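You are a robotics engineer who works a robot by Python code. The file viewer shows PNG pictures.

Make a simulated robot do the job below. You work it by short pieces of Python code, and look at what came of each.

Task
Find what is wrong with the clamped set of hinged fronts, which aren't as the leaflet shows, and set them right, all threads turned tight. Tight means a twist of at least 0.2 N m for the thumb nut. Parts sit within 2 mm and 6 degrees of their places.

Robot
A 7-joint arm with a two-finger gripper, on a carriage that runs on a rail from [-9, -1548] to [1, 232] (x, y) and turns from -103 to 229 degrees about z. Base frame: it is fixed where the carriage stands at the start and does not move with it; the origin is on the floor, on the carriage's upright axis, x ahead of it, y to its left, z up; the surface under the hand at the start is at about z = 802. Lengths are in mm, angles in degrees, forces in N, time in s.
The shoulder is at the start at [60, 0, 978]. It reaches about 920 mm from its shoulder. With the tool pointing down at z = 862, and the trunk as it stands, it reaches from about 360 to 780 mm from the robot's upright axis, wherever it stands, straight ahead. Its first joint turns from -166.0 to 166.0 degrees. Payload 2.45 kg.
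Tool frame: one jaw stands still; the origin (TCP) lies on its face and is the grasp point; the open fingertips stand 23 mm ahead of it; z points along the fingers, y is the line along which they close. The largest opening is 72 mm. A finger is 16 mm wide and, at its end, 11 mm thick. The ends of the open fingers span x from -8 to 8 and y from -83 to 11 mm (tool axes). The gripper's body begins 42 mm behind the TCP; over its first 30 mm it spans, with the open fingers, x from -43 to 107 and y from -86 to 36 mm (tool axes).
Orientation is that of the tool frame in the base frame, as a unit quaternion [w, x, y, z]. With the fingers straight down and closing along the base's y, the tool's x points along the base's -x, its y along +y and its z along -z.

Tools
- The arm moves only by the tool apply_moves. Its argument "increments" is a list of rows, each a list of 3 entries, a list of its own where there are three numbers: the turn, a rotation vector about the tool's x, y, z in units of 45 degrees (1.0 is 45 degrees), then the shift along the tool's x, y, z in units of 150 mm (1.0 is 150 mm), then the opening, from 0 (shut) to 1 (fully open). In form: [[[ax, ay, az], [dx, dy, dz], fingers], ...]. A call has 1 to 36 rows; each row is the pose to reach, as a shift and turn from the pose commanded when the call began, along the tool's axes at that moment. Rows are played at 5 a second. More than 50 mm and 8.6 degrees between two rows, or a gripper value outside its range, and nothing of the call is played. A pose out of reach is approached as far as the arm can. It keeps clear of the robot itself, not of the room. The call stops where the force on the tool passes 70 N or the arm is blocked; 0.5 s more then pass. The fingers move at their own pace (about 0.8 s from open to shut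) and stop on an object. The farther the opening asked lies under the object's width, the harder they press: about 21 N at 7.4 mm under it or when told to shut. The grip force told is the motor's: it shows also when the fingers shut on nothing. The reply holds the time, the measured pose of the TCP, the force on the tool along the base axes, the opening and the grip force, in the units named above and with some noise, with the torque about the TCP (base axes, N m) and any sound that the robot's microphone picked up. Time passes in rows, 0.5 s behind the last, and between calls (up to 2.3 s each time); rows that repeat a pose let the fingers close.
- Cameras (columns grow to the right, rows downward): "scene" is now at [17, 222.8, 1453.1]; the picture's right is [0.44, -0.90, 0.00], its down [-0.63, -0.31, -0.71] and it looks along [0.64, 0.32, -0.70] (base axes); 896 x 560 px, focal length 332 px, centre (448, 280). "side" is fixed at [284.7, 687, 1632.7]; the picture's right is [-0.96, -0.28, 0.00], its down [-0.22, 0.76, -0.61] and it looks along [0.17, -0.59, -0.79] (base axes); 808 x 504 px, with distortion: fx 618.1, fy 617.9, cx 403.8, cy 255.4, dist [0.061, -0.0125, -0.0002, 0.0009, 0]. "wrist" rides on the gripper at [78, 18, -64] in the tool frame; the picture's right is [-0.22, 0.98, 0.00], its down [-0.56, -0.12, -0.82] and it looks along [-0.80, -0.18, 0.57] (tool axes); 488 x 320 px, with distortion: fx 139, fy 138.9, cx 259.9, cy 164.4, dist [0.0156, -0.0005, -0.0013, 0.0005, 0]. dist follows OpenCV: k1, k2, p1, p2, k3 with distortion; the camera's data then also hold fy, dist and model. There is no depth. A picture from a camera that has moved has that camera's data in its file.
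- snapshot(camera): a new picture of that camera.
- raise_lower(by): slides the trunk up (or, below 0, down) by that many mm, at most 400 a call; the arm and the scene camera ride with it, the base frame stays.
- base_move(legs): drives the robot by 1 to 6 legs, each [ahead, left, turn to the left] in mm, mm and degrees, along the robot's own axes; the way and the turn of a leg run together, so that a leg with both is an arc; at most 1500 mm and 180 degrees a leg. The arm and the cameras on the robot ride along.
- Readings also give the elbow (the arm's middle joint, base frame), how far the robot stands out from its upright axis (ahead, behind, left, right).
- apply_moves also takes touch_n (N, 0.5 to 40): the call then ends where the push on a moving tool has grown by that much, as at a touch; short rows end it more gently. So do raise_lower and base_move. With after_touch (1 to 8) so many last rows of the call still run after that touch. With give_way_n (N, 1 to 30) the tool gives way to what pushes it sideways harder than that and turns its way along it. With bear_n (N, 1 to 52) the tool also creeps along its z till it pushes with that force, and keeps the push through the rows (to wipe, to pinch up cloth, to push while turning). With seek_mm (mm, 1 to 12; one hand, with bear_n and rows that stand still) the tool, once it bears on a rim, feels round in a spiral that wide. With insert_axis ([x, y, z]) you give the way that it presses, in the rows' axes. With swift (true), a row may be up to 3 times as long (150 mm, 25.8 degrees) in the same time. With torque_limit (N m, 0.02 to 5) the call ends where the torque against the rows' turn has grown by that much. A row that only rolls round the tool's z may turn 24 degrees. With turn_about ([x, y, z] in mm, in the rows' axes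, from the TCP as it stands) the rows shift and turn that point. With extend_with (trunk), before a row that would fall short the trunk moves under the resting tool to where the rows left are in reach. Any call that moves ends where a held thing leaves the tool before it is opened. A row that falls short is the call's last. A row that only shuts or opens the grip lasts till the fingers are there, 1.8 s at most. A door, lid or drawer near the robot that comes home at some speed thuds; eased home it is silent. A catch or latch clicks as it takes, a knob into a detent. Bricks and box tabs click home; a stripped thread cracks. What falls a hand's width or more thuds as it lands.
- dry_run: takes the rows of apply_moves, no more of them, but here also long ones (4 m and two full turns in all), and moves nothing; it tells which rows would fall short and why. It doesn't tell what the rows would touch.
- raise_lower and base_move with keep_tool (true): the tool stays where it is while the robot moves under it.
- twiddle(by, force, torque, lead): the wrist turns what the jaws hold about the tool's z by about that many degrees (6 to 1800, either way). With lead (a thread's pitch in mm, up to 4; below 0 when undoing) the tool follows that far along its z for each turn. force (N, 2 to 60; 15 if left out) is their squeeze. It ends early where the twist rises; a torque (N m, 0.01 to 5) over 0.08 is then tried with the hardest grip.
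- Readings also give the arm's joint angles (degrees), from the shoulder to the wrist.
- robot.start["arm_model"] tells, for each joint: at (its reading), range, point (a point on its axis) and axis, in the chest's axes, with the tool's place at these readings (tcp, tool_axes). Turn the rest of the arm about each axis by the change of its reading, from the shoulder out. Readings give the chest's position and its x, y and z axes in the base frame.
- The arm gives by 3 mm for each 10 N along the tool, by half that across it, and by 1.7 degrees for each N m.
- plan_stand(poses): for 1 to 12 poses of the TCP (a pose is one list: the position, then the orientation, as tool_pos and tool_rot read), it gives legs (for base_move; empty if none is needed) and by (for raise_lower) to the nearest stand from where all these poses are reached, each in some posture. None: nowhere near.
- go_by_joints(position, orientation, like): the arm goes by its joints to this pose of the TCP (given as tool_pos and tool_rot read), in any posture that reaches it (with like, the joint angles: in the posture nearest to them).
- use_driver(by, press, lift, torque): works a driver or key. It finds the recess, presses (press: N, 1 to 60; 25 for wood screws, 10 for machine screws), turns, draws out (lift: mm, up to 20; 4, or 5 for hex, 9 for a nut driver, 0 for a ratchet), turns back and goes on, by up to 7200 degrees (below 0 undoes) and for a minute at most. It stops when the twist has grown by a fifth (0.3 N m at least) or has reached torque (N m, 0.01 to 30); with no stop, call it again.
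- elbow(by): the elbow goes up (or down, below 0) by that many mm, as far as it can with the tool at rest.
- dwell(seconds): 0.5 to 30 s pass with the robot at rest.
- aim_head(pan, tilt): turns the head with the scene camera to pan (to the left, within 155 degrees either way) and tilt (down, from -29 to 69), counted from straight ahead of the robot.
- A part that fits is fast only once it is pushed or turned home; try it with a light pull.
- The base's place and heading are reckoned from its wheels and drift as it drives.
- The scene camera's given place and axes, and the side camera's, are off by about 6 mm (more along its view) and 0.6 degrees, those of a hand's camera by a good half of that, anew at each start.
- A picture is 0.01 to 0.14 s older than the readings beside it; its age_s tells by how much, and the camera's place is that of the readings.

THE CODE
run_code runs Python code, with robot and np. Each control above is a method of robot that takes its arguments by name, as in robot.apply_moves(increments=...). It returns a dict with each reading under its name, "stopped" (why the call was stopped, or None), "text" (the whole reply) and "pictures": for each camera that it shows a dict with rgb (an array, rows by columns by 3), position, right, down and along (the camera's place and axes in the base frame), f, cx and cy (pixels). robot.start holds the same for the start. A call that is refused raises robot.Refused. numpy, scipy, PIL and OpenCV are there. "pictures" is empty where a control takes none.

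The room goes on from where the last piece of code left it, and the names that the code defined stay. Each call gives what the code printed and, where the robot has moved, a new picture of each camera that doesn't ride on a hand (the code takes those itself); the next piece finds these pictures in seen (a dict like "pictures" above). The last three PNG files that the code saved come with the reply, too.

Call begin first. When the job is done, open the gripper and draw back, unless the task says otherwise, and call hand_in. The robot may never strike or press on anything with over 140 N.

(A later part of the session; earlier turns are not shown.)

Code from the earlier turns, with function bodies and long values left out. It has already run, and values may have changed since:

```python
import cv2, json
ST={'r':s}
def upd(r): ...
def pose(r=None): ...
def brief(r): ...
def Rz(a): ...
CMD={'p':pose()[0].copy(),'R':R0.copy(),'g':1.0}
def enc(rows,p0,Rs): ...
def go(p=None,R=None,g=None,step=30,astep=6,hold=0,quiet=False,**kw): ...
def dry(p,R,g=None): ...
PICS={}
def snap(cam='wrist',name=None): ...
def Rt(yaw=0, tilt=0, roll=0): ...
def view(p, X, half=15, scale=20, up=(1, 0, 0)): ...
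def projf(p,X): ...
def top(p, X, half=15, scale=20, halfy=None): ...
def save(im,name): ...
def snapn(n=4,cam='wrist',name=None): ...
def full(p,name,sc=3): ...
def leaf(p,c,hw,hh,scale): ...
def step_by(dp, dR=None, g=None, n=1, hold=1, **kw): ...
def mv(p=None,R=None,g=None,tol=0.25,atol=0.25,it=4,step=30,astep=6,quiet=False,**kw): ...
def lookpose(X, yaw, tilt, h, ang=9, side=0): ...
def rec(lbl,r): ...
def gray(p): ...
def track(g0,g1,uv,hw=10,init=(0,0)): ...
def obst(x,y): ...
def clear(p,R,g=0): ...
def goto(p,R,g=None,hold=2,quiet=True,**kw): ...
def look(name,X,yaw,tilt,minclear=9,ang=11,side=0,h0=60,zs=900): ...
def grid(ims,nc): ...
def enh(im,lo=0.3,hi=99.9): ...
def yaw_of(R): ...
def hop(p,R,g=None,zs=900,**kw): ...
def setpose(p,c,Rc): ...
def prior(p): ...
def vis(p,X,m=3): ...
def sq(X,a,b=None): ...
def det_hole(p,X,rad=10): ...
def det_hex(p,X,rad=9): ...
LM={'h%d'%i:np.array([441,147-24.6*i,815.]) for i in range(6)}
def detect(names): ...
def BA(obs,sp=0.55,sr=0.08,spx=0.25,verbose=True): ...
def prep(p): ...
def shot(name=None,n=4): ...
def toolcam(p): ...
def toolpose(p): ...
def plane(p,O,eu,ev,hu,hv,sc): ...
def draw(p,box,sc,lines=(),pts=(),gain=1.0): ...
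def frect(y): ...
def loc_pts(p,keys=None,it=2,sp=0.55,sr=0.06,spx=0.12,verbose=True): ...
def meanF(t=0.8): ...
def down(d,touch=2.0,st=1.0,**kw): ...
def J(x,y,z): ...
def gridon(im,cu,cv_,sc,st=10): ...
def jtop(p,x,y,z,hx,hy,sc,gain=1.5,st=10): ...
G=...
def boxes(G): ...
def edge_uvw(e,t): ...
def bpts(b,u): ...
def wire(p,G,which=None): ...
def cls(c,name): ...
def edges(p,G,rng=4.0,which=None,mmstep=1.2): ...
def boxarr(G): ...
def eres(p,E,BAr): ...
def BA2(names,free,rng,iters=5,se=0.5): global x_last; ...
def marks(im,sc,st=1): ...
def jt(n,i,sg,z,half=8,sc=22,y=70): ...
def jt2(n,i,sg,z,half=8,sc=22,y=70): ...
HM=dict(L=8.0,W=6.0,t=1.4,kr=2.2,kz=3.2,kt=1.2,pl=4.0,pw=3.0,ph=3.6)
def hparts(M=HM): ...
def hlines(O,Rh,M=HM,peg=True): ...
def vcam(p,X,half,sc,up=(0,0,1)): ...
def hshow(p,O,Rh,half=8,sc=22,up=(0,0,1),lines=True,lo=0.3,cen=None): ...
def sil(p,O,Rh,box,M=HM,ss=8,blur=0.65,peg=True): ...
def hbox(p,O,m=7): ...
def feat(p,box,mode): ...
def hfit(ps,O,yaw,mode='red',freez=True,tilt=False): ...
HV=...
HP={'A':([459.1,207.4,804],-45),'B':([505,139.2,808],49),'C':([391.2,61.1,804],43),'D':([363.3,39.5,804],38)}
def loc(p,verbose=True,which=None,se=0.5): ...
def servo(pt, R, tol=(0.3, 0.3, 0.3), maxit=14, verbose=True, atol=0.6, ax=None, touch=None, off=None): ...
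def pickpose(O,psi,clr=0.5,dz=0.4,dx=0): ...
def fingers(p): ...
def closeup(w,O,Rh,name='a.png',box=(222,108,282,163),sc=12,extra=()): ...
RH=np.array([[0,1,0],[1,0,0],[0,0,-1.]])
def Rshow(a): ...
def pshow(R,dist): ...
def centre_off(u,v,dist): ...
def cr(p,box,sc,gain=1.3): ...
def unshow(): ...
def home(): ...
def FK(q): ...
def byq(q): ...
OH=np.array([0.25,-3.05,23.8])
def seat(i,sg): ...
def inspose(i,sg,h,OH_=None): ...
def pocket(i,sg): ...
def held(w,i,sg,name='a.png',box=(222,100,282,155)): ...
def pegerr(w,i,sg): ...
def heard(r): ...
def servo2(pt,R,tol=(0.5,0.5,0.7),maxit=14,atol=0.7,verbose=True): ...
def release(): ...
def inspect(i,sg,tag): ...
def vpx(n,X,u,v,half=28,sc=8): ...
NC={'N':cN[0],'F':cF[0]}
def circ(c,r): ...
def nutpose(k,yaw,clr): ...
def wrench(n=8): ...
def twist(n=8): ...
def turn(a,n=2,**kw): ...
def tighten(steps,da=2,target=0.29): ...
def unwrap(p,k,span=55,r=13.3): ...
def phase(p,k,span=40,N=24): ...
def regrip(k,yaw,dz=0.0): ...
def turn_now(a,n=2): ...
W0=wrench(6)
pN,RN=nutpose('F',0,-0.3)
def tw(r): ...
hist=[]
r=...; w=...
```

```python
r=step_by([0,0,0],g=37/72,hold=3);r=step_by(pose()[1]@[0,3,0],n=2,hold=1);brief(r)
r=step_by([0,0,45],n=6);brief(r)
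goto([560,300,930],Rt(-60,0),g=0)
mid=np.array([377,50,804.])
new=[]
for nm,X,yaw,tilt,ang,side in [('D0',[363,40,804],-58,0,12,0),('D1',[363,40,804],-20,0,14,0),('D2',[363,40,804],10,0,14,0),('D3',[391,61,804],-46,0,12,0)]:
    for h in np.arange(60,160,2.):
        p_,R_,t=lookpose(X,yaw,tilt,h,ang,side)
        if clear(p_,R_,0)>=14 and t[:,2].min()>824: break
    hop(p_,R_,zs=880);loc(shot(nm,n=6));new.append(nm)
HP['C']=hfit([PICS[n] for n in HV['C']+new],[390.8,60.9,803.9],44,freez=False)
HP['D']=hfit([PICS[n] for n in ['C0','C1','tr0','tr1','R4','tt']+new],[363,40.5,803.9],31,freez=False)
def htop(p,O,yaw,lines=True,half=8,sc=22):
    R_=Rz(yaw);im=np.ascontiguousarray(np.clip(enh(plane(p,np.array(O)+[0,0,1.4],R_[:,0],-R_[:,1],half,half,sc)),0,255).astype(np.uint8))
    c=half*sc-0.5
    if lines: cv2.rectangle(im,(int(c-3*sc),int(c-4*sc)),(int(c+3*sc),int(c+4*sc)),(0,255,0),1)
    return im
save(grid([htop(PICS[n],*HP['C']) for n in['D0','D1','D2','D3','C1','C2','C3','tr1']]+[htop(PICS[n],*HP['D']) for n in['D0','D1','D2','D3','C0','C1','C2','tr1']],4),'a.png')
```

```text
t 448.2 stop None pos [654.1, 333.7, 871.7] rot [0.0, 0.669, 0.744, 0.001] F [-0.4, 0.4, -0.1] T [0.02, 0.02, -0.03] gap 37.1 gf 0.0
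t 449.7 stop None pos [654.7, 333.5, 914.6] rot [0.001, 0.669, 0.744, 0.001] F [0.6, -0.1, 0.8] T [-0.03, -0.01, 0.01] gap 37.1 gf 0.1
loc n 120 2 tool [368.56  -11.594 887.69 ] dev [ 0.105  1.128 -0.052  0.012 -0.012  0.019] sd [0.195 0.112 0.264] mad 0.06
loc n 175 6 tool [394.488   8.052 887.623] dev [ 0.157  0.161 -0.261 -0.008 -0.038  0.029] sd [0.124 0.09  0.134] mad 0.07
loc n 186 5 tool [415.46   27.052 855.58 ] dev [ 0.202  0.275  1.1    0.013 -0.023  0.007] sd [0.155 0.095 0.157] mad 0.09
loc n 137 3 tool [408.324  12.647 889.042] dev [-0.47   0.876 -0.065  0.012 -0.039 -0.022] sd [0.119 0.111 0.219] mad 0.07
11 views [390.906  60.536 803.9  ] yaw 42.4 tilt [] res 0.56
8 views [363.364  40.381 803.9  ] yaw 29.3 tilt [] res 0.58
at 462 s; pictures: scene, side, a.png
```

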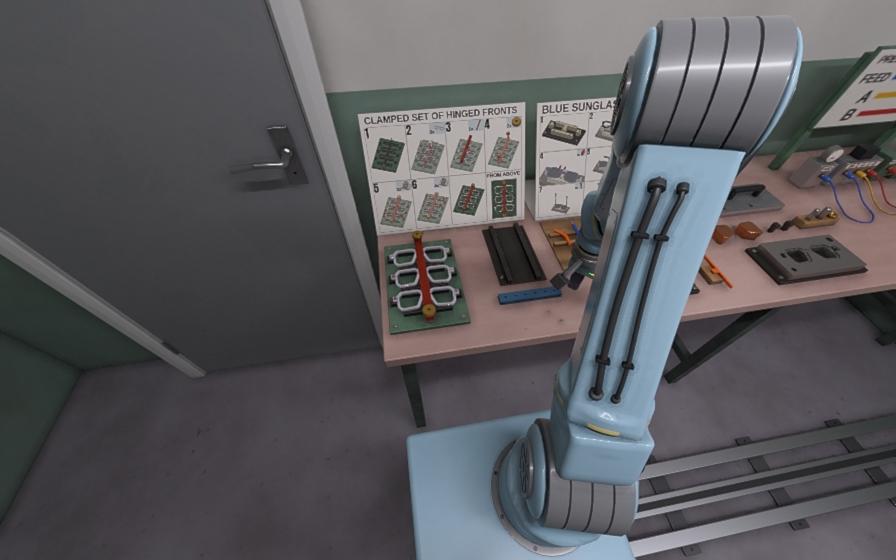

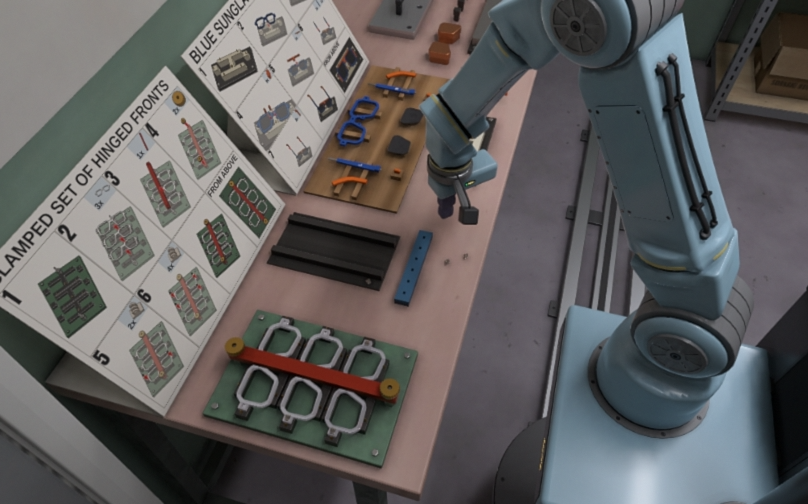

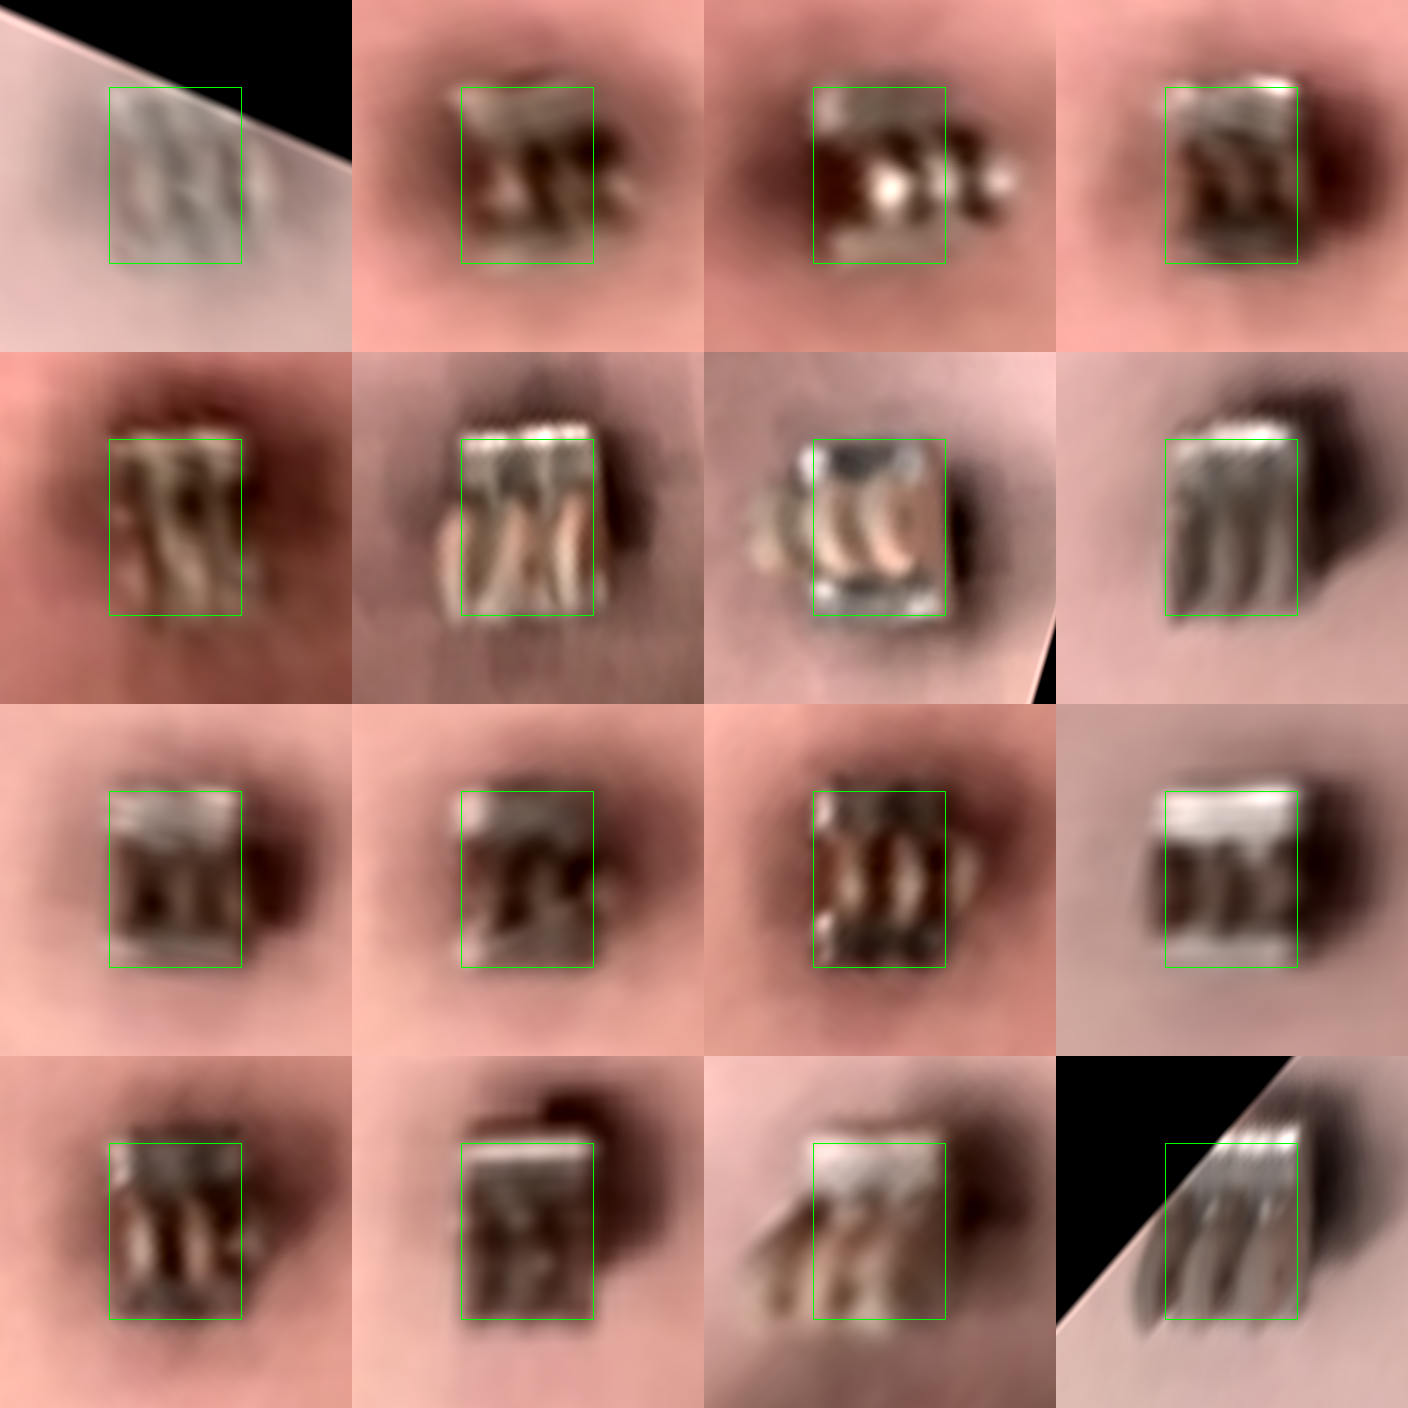

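```python
HP['C']=(np.array([390.9,60.6,803.9]),46.3);HP['D']=(np.array([363.3,40.45,803.9]),30.3)
def approach(k,psi,dx=0.0,dz=1.15):
    O,yw=HP[k];p1,R=pickpose(O,psi,clr=2.2,dz=dz,dx=dx)
    hop(p1+[0,0,20],R,g=14/72,zs=870);print(ST['r']['joint angles'])
    w=servo2(p1+[0,0,20],R,tol=(.8,.8,1.0))
    step_by(p1+[0,0,8]-toolpose(w)[0],n=3,hold=2)
    w=servo2(p1+[0,0,8],R,tol=(.7,.6,.9))
    r=step_by(p1+[0,0,0.3]-toolpose(w)[0],n=4,hold=2);brief(r)
    w=loc(shot());print('err',R.T@(p1-toolpose(w)[0]))
    closeup(w,O,Rz(yw));return w
w=approach('C',-43.7);save(draw(w,(0,0,488,220),3,wire(w,G),gain=1.4),'b.png')
```

```text
[12.5, 27.5, -10.6, 134.5, 9.8, 22.2, 1.8]
[-0.93 -0.85 -2.08] [ 0.53 -0.72  0.43] ok 0.18 [0.081 0.053 0.1  ]
[0.98 0.57 1.27] [0.03 0.5  0.84] ok 0.23 [0.082 0.049 0.09 ]
t 467.5 stop None pos [393.5, 64.2, 829.0] rot [0.0, 0.374, 0.928, 0.001] F [-0.1, 0.1, 0.2] T [-0.03, 0.02, 0.04] gap 14.0 gf 0.1
loc n 165 5 tool [393.938  64.734 827.944] dev [ 0.51   0.863 -0.19  -0.016 -0.034  0.024] sd [0.077 0.043 0.088] mad 0.09
err [-0.66   0.112  0.394]
at 468 s; pictures: scene, side, a.png, b.png
```

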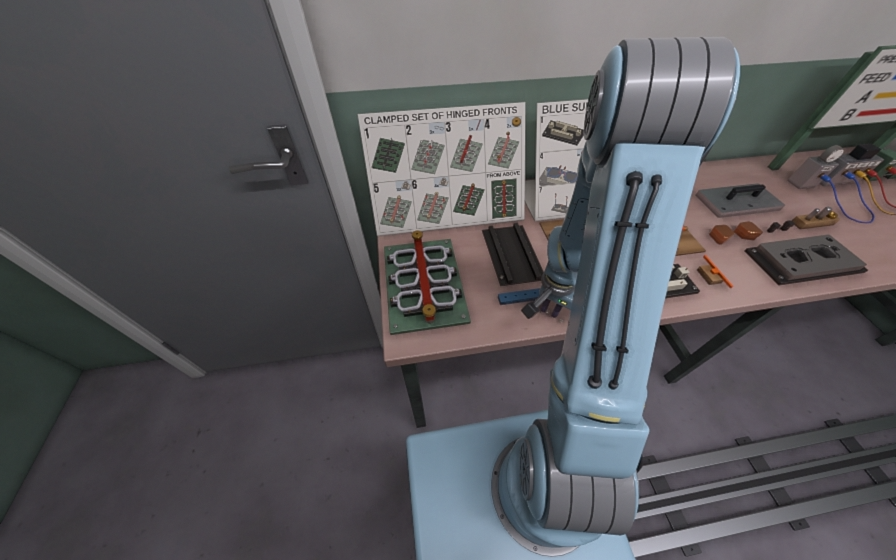

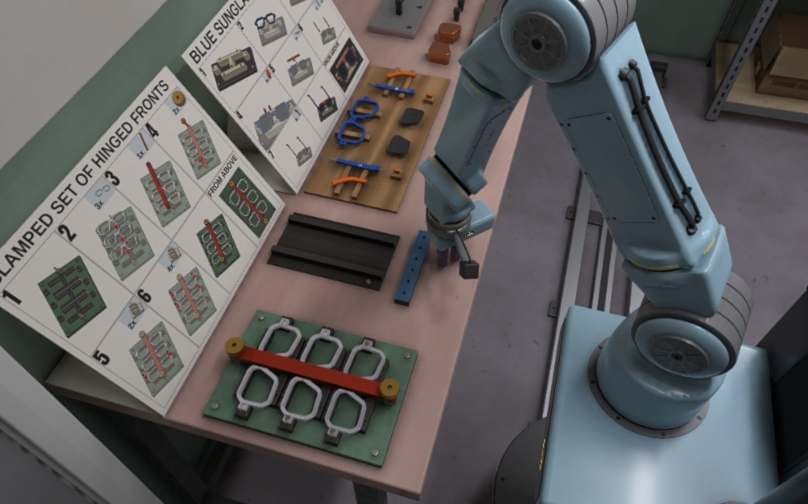

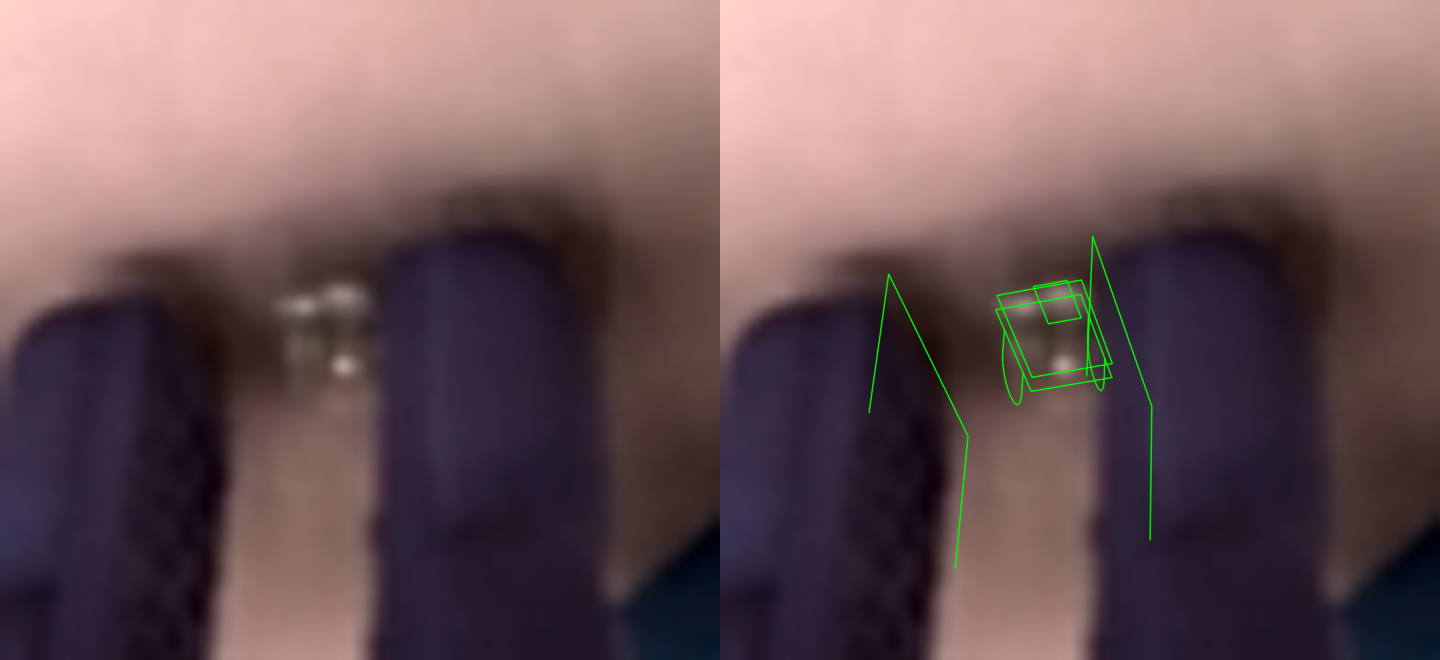

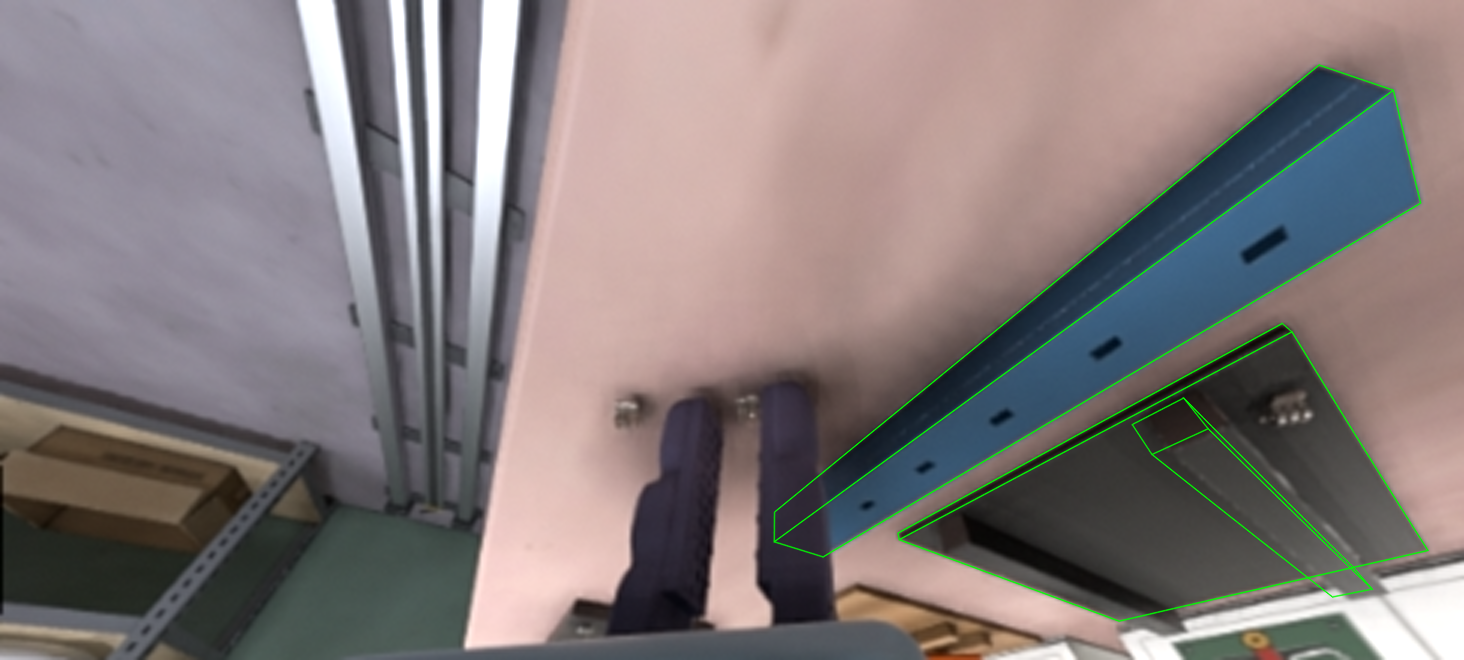

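```python
def grab(k,psi,dx=0.0,dz=1.15,lift=25):
    global OH
    O,yw=HP[k];p2,R=pickpose(O,psi,clr=0.55,dz=dz,dx=dx)
    w=servo2(p2,R,tol=(.7,.5,.55),atol=0.9)
    im1=closeup(w,O,Rz(yw),None)
    for gmm in(10.3,7.0,3.5,0): r=step_by([0,0,0],g=gmm/72,hold=2)
    brief(r);w=loc(shot());pm,Rm=toolpose(w);Oh=Rm.T@(O-pm);print('hinge in tool',Oh)
    OH=np.array([Oh[0],-3.05,Oh[2]])
    r=step_by([0,0,lift],n=6,hold=2);brief(r)
    w=loc(shot(n=6));pm,Rm=toolpose(w)
    im2=closeup(w,pm+Rm@OH,Rm@RH,None);save(np.vstack([im1,im2]),'a.png');return w
w=grab('C',-43.7)
```

```text
[-0.66 -1.53  0.4 ] [-0.02 -0.69 -0.71] [-0.03 -0.76 -0.63] [0.55 0.12 0.41] ok 0.24 [0.072 0.042 0.082]
t 478.2 stop None pos [392.9, 61.9, 828.3] rot [0.0, 0.374, 0.928, 0.001] F [0.3, 0.0, 0.6] T [-0.01, 0.02, 0.03] gap 5.9 gf 5.1
loc n 166 5 tool [393.688  62.72  827.92 ] dev [-0.041  0.971  0.114 -0.036 -0.042  0.035] sd [0.077 0.043 0.081] mad 0.1
hinge in tool [ 0.516 -3.52  24.012]
t 479.9 stop None pos [392.1, 61.1, 852.4] rot [0.0, 0.374, 0.928, 0.001] F [0.4, -0.3, 0.7] T [0.01, 0.01, -0.01] gap 5.9 gf 5.9
loc n 182 5 tool [392.458  62.346 852.706] dev [-0.053  0.741  0.035 -0.038  0.004 -0.012] sd [0.084 0.055 0.101] mad 0.09
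at 480 s; pictures: scene, side, a.png
```

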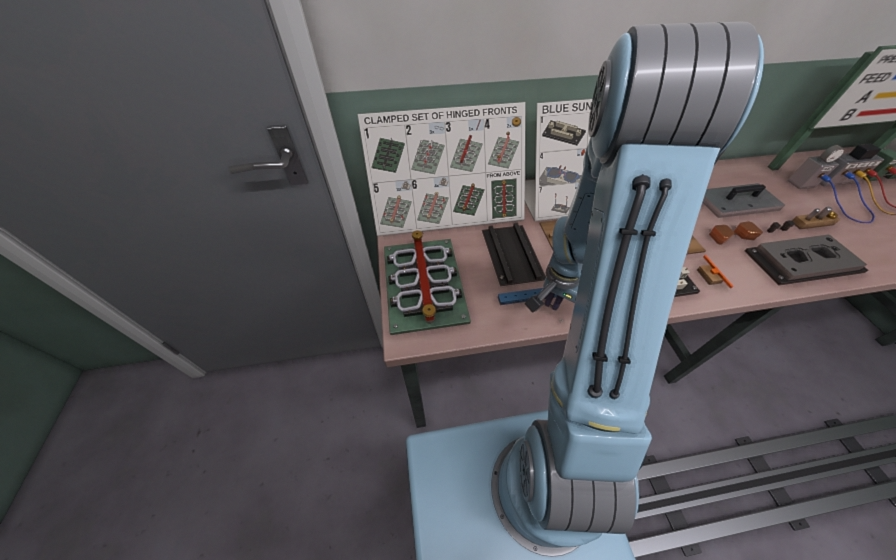

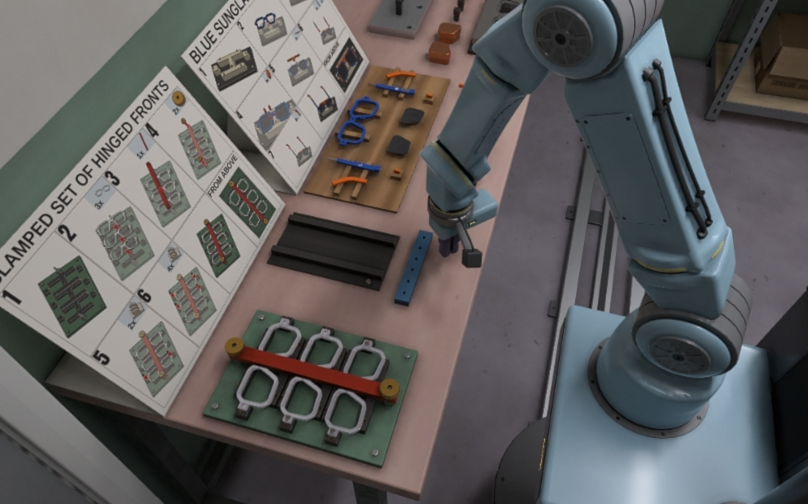

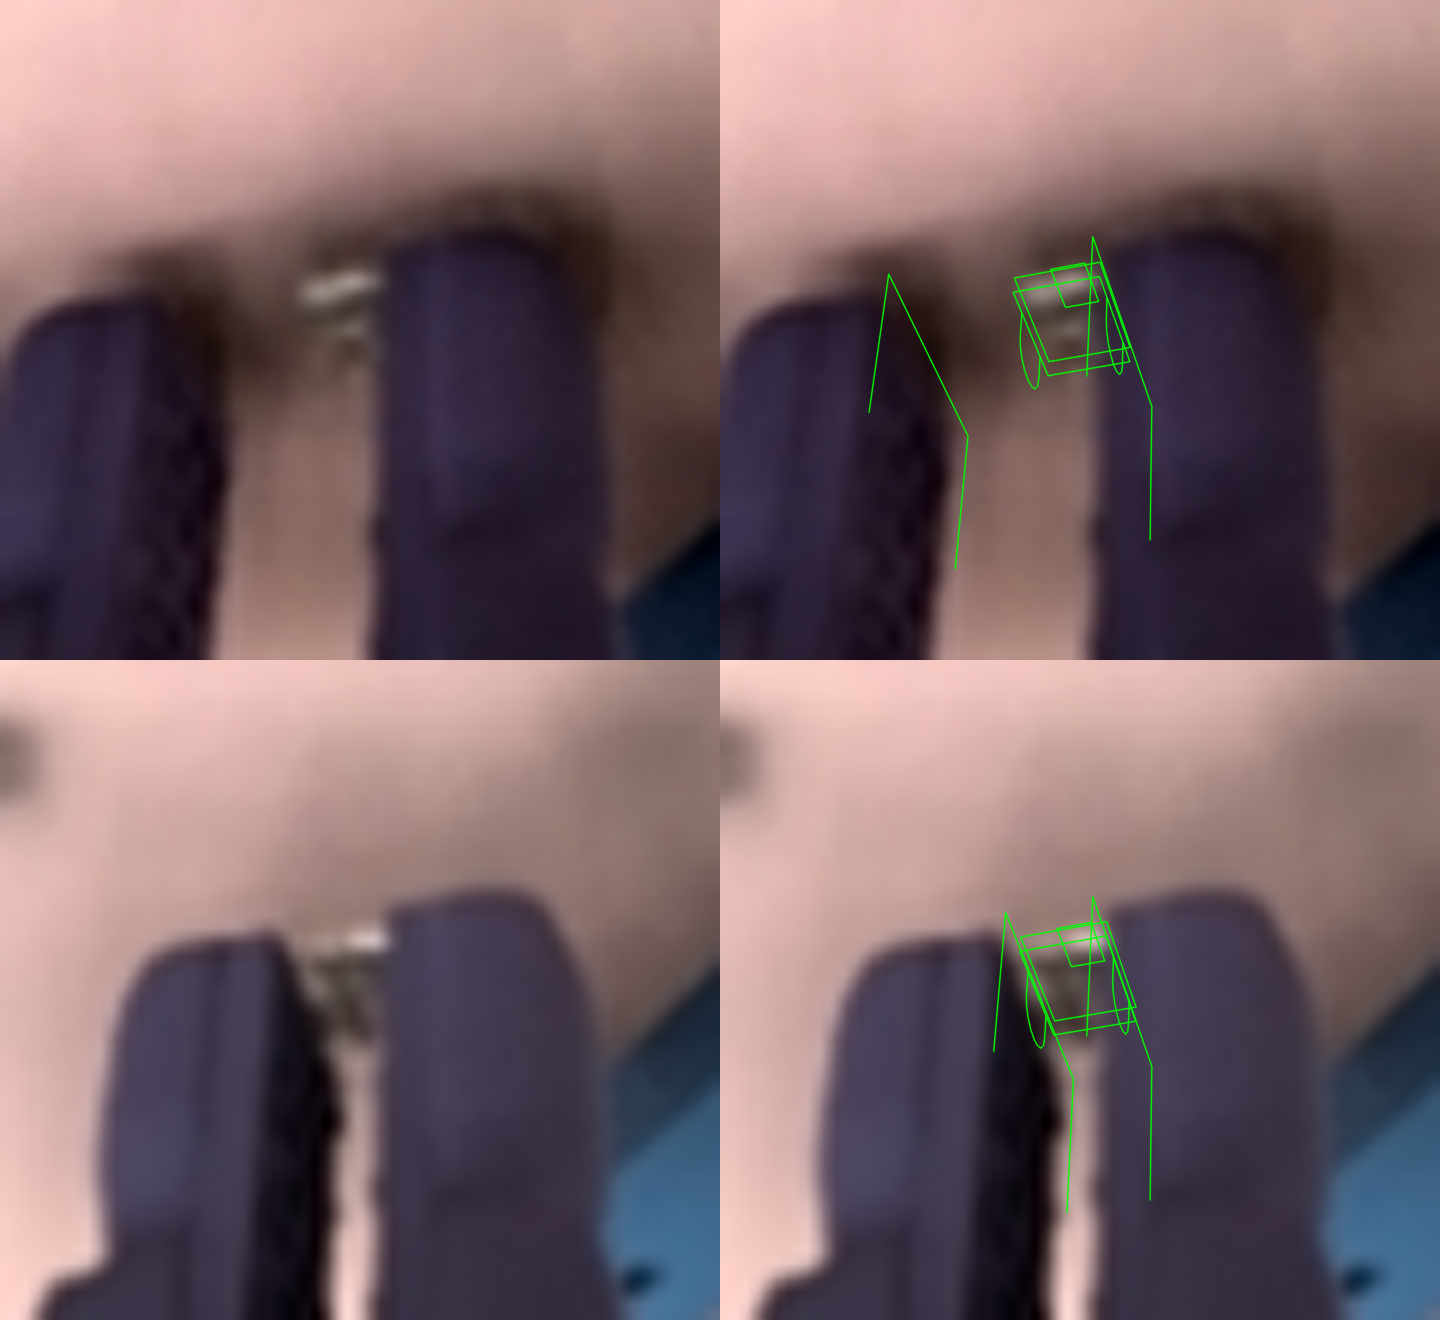

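```python
for i in range(2): r=upd(robot.dwell(seconds=1));print(r['finger_gap'],r['gripper_force'])
r=upd(robot.apply_moves(increments=[[[0,0,0],[0,0,0],0.0]]*3));print(r['text'])
```

```text
5.9 5.7
5.9 5.7
time_s: 482.6
tool_pos: [392.1, 61.0, 852.3]
tool_rot: [0.0, 0.374, 0.928, 0.001]
contact_force: [-0.4, -0.5, 0.7]
mean force: [-0.31, 0.02, -0.16]
wrist_torque: [0.0, -0.01, 0.02]
finger_gap: 5.9
gripper_force: 4.7
joint angles: [12.6, 26.4, -11.1, 134.4, 8.8, 23.5, 1.4]
elbow: [267.1, 139.3, 1326.9]
joints allow a turn about the tool's z of: [300.0, -240.0]
trunk travel left (down, up): [-462.0, 128.0]
robot x, y, heading: [0.2, 193.9, -0.1]
stands out: [456.0, 228.0, 248.0, 1954.0]
chest position: [0.4, 195.4, 979.1]
chest axes: [[1.0, 0.0, 0.0], [0.0, 1.0, 0.0], [0.0, 0.0, 1.0]]
head pan, tilt: [-9.9, 51.9]
at 483 s; pictures: scene, side
```

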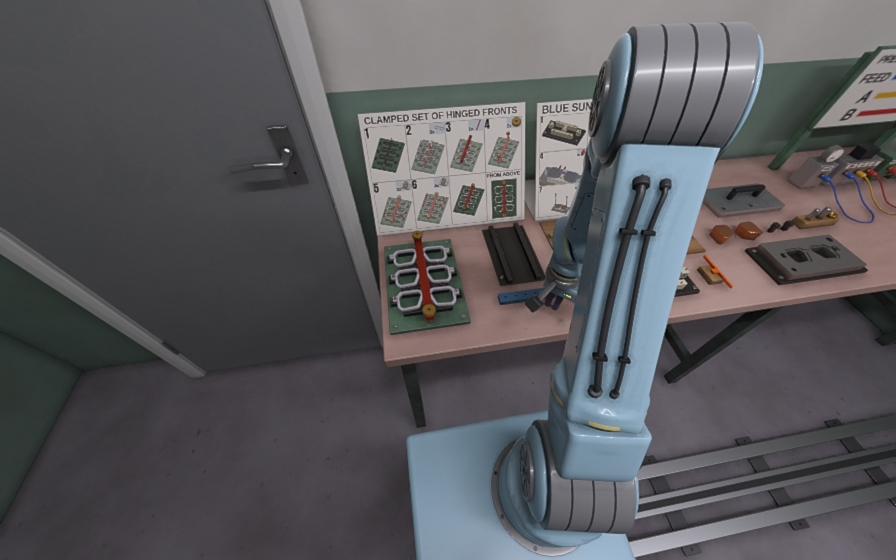

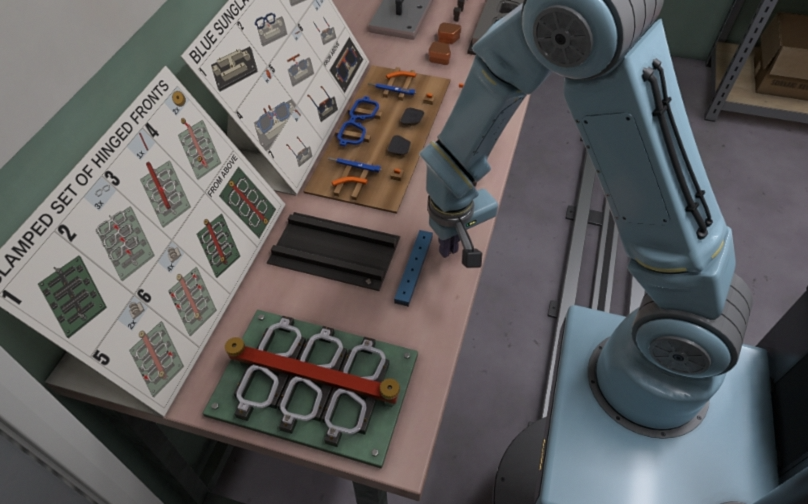

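```python
def holepose(X,yaw,h):
    R=Rt(yaw+G['jyaw'],0);return np.array(X)+[0,0,HM['ph']+h]-R@OH,R
XR=LM['h3'].copy();pI,RI=holepose(XR,-90,10)
hop(pI,RI,zs=865);brief(ST['r']);w=servo2(pI,RI,tol=(.7,.7,1))
pI,RI=holepose(XR,-90,1.8);step_by(pI-toolpose(w)[0]+[0,0,.5],n=3,hold=2);w=servo2(pI,RI)
def pegat(w,X): pm,Rm=toolpose(w);return pm+Rm@(OH+[0,0,HM['ph']])-X
print(pegat(w,XR));pm,Rm=toolpose(w);im1=closeup(w,pm+Rm@OH,Rm@RH,None,box=(222,100,282,155))
r=down(6,2.0,st=0.5);print(r['stopped'],heard(r),r['gripper_force'])
w=loc(shot());print(pegat(w,XR));pm,Rm=toolpose(w);im2=closeup(w,pm+Rm@OH,Rm@RH,None,box=(222,100,282,155));save(np.vstack([im1,im2]),'a.png')
```

```text
t 484.9 stop None pos [446.1, 78.7, 849.8] rot [0.0, 0.709, 0.705, 0.0] F [-0.3, 0.2, 0.4] T [-0.03, 0.0, -0.01] gap 5.9 gf 5.6
[-3.3  -2.18 -0.27] [-0.76  0.29  0.01] [ 0.36  0.51 -0.12] ok 0.08 [0.066 0.079 0.147]
[ 0.82 -0.53  1.1 ] [0.61 0.51 0.3 ] [ 0.81 -0.56  0.25] [ 0.61  0.56 -0.75] [-0.21 -0.65  0.18] [-0.24 -0.6   0.19] [-1.18 -0.7   0.07] [-1.41  0.29  0.27] [-0.24 -0.67 -0.7 ] [ 0.79 -0.48  0.25] [0.65 0.6  0.25] [0.65 0.52 0.27] [1.64 0.66 0.28] [-1.13  0.99  0.06] servo not within tolerance
[-0.991  1.126  1.865]
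stopped in row 9: the force on the tool changed by as much as was asked; the commanded pose now lies on the row's line, as far along as the tool got [] 5.2
loc n 77 2 tool [443.727  77.077 839.236] dev [0.117 0.658 0.496 0.02  0.003 0.01 ] sd [0.063 0.077 0.135] mad 0.07
[-0.099  0.749 -2.454]
at 499 s; pictures: scene, side, a.png
```

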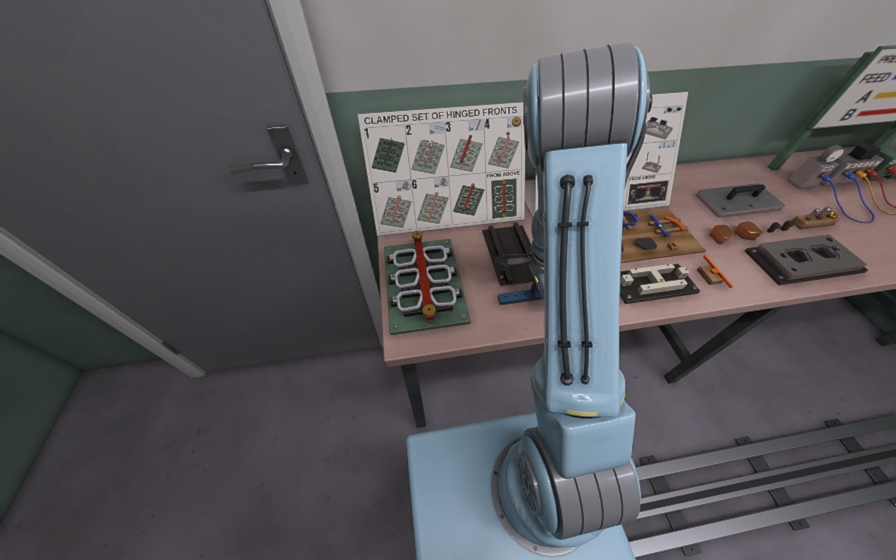

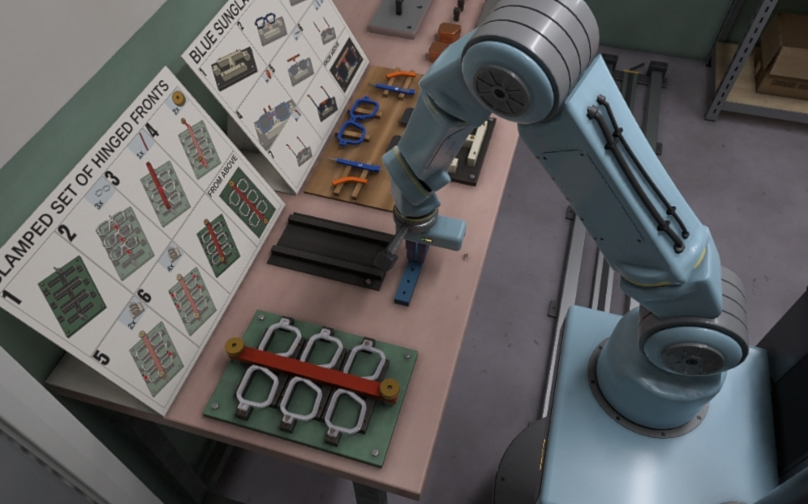

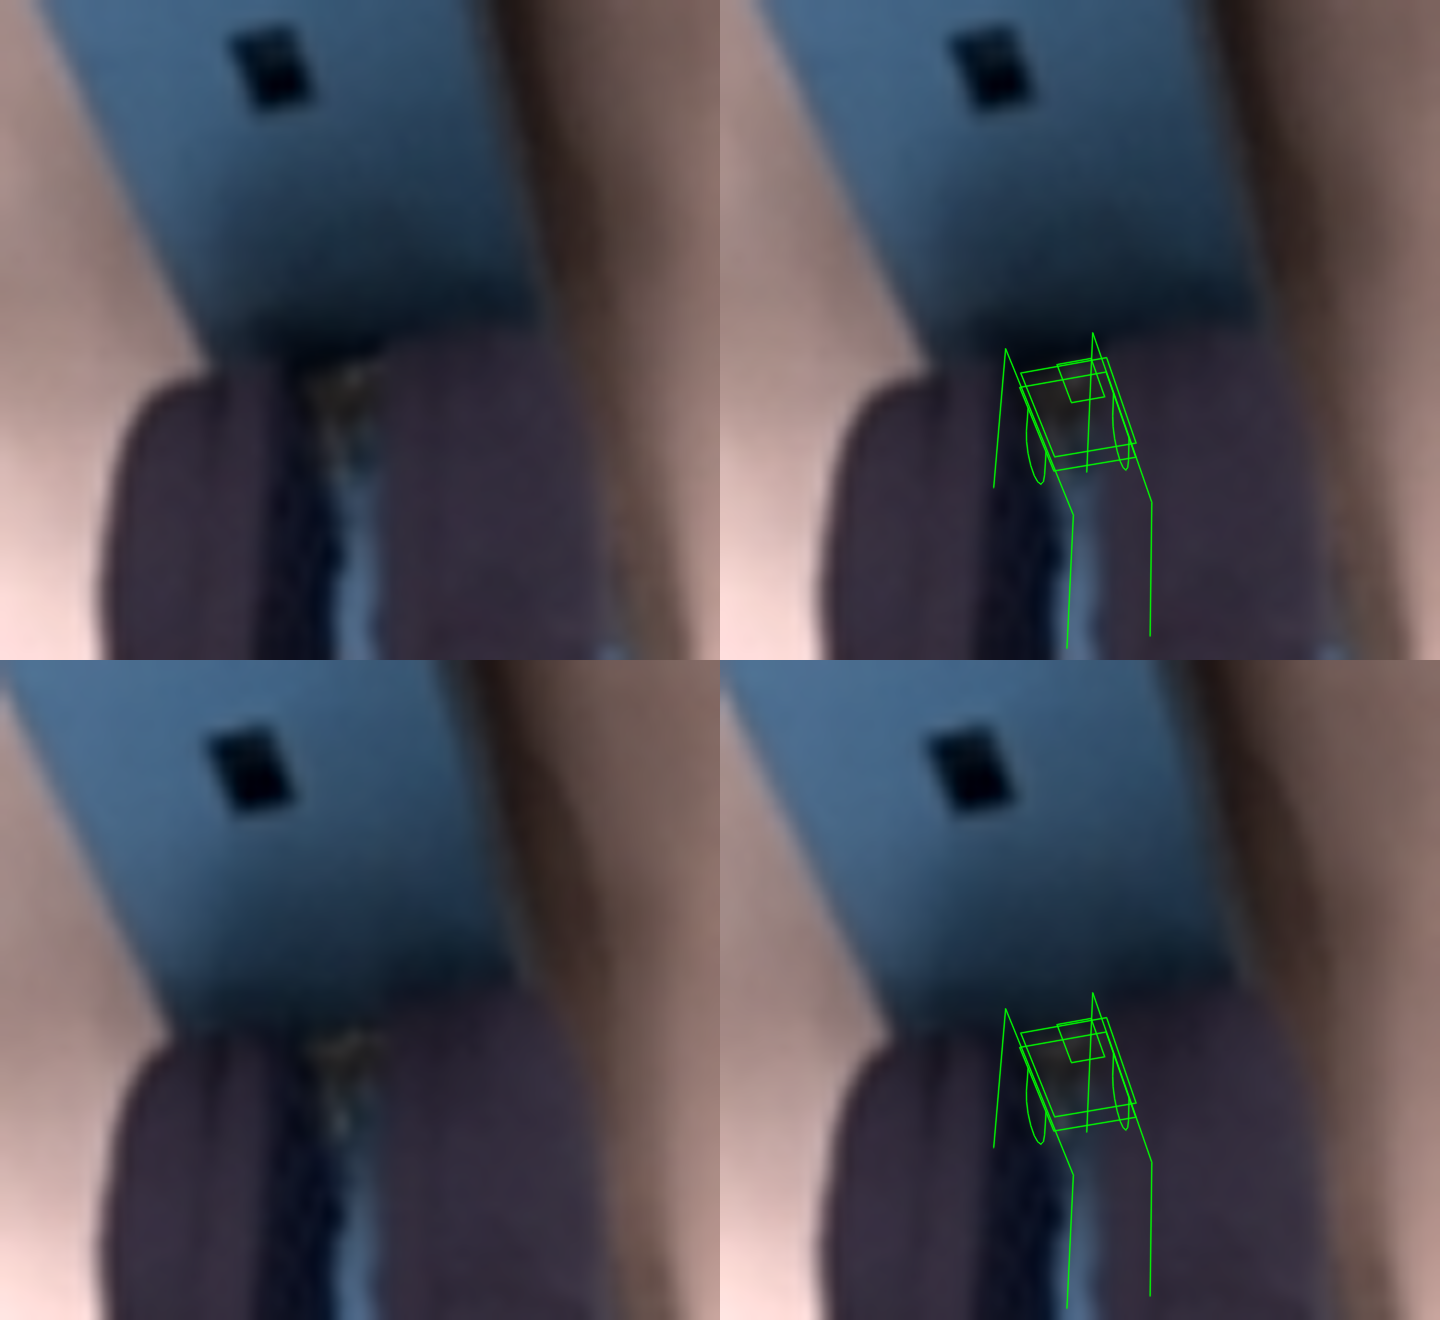

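```python
def gripto(mm,n=3):
    r=upd(robot.apply_moves(increments=[[[0,0,0],[0,0,0],mm/72]]*n));CMD['g']=mm/72;print('grip',mm,'->',r['finger_gap'],r['gripper_force'],heard(r));return r
gripto(11);w1=loc(shot());pm,Rm=toolpose(w1);im1=closeup(w1,pm+Rm@OH,Rm@RH,None,box=(222,100,282,155))
gripto(0);w=loc(shot());pm,Rm=toolpose(w);im2=closeup(w,pm+Rm@OH,Rm@RH,None,box=(222,100,282,155));save(np.vstack([im1,im2]),'a.png')
r=upd(robot.dwell(seconds=2));print(r['finger_gap'],r['gripper_force'])
```

```text
grip 11 -> 10.8 0.0 []
loc n 77 2 tool [443.735  77.074 839.248] dev [ 0.124  0.609  0.614  0.01  -0.007 -0.002] sd [0.061 0.076 0.133] mad 0.06
grip 0 -> 6.0 20.1 []
loc n 77 2 tool [443.128  77.097 839.156] dev [ 0.02   0.232  0.373  0.004 -0.006 -0.014] sd [0.061 0.076 0.132] mad 0.06
6.0 20.3
at 503 s; pictures: scene, side, a.png
```

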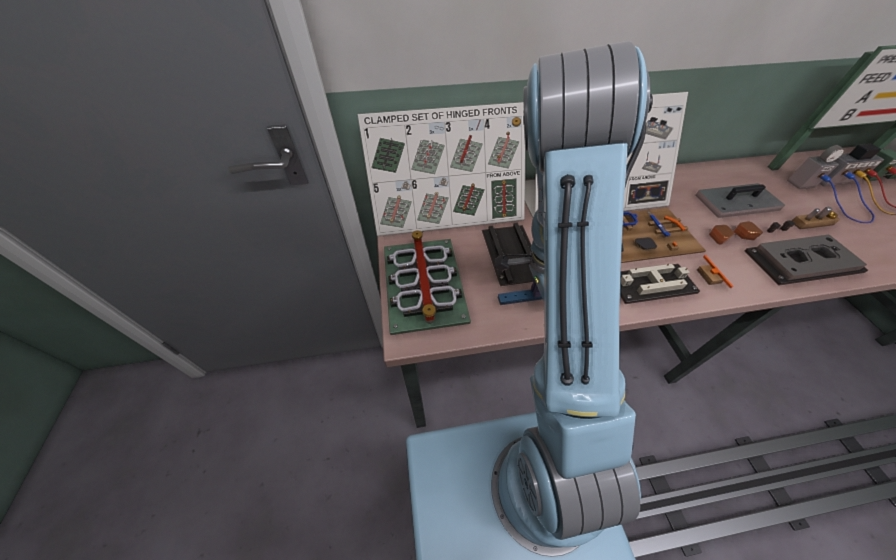

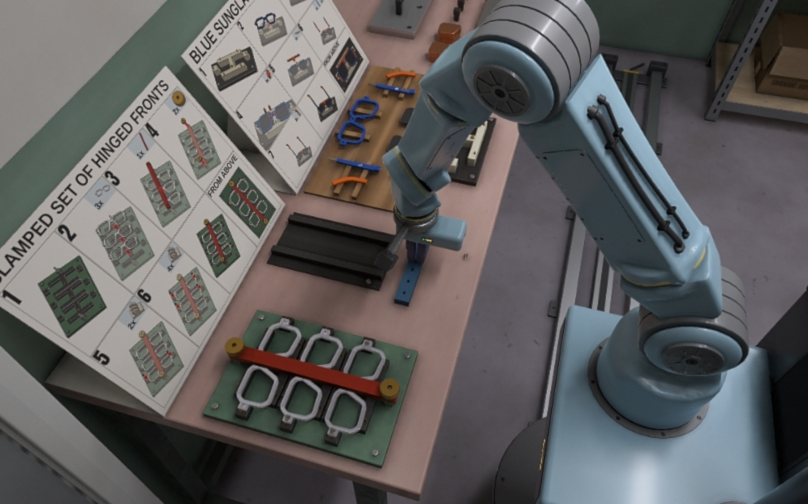

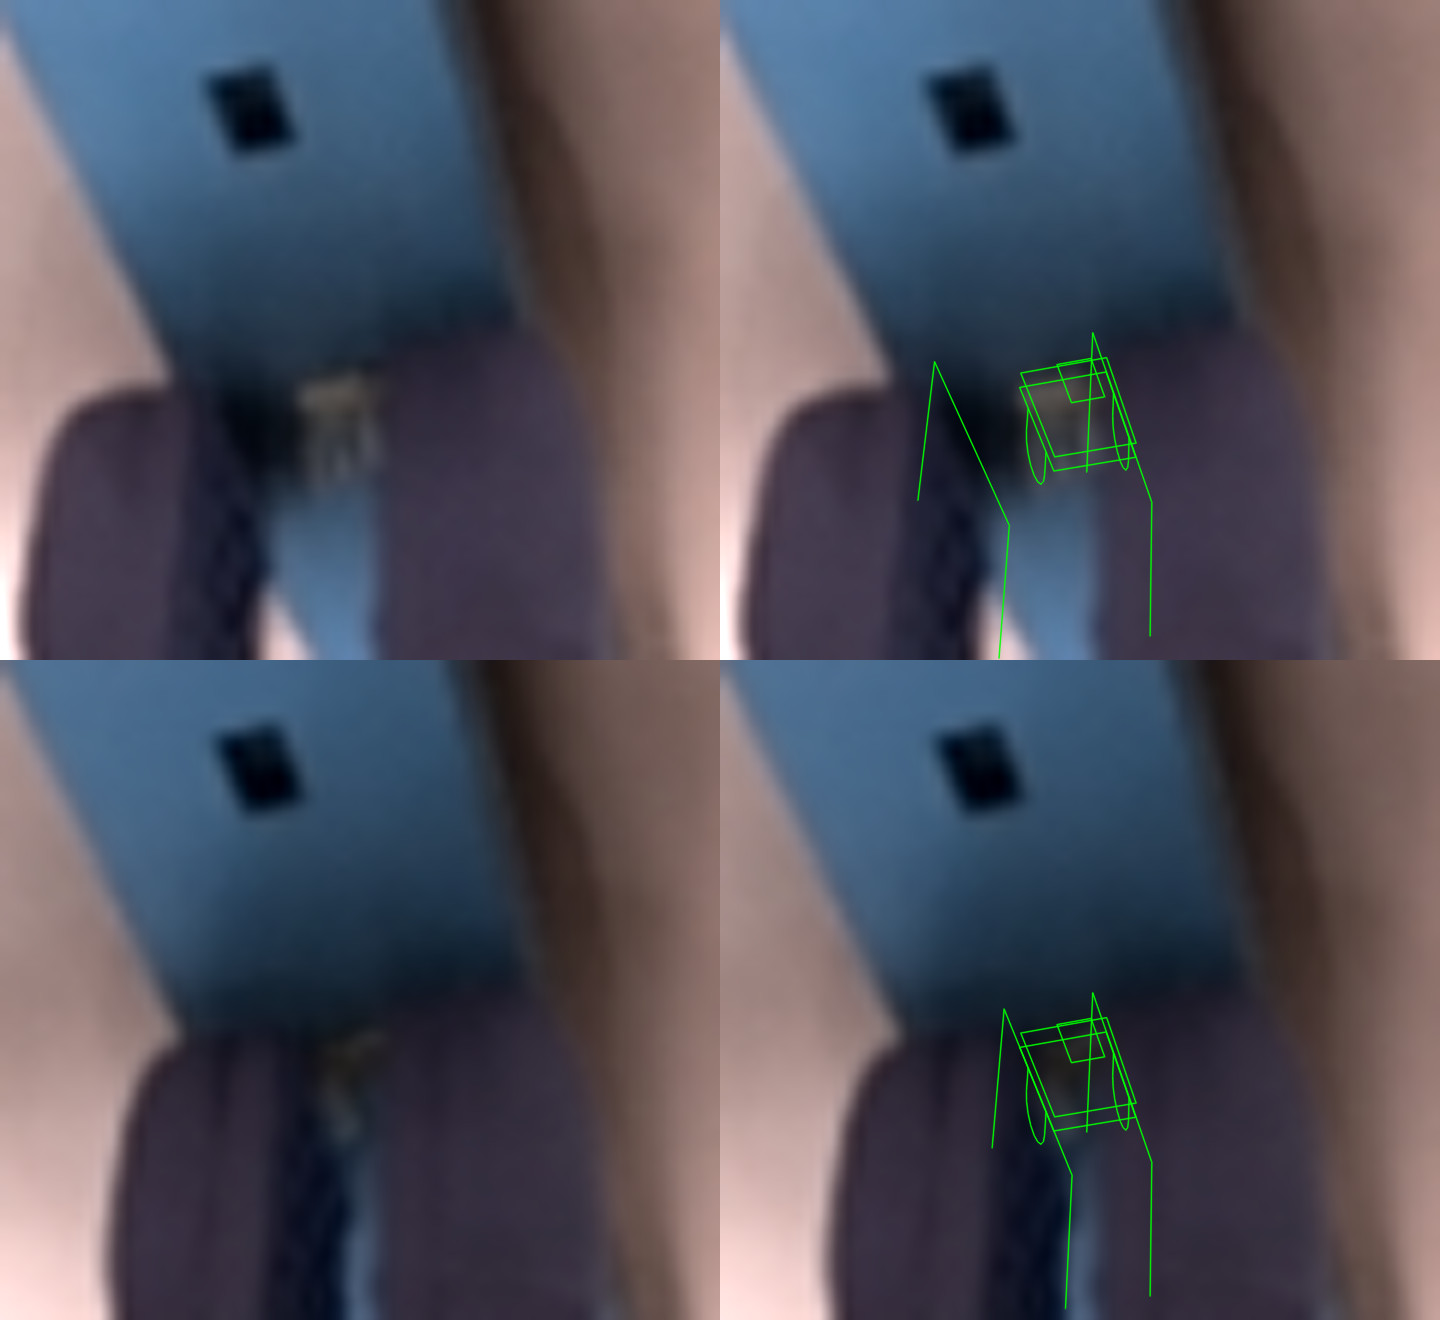

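```python
OH[2]=24.3
r=step_by([0,0,6],n=8,touch_n=5);print(r['stopped'],heard(r),r['finger_gap'],r['gripper_force'])
r=step_by([0,0,20],n=4);brief(r)
def hover(i,sg):
    pI,RI=inspose(i,sg,12);r=hop(pI,RI,zs=905);print(r['finger_gap'],r['gripper_force'],r['joint angles'])
    w=servo2(pI,RI,tol=(.7,.7,1));im1=held(w,i,sg,None)
    pI,RI=inspose(i,sg,2.2);step_by(pI-toolpose(w)[0]+[0,0,.7],n=3,hold=2);w=servo2(pI,RI,tol=(.55,.55,.9))
    print('peg',pegerr(w,i,sg));save(np.vstack([im1,held(w,i,sg,None)]),'a.png');return w
w=hover(2,1);save(draw(w,(0,0,488,220),3,wire(w,G),gain=1.4),'b.png')
```

```text
None [] 6.0 19.9
t 505.7 stop None pos [443.3, 76.1, 865.8] rot [0.0, 0.709, 0.705, -0.001] F [0.6, -0.2, -0.7] T [0.0, -0.01, -0.01] gap 6.0 gf 20.3
6.0 20.3 [-37.5, 47.5, -27.2, 86.9, 9.2, 60.5, 75.9]
[-2.44 -0.98  0.79] [ 0.36  0.53 -0.03] ok 0.09 [0.11  0.111 0.145]
[1.4  0.7  1.44] [0.27 0.6  0.46] [0.32 0.56 0.64] [-0.71  0.25  0.71] [-0.44 -0.66  0.42] [ 0.59 -0.46 -0.59] [ 0.33  0.5  -0.4 ] ok 0.11 [0.118 0.11  0.143]
peg [-0.522 -0.317  1.798]
at 516 s; pictures: scene, side, a.png, b.png
```

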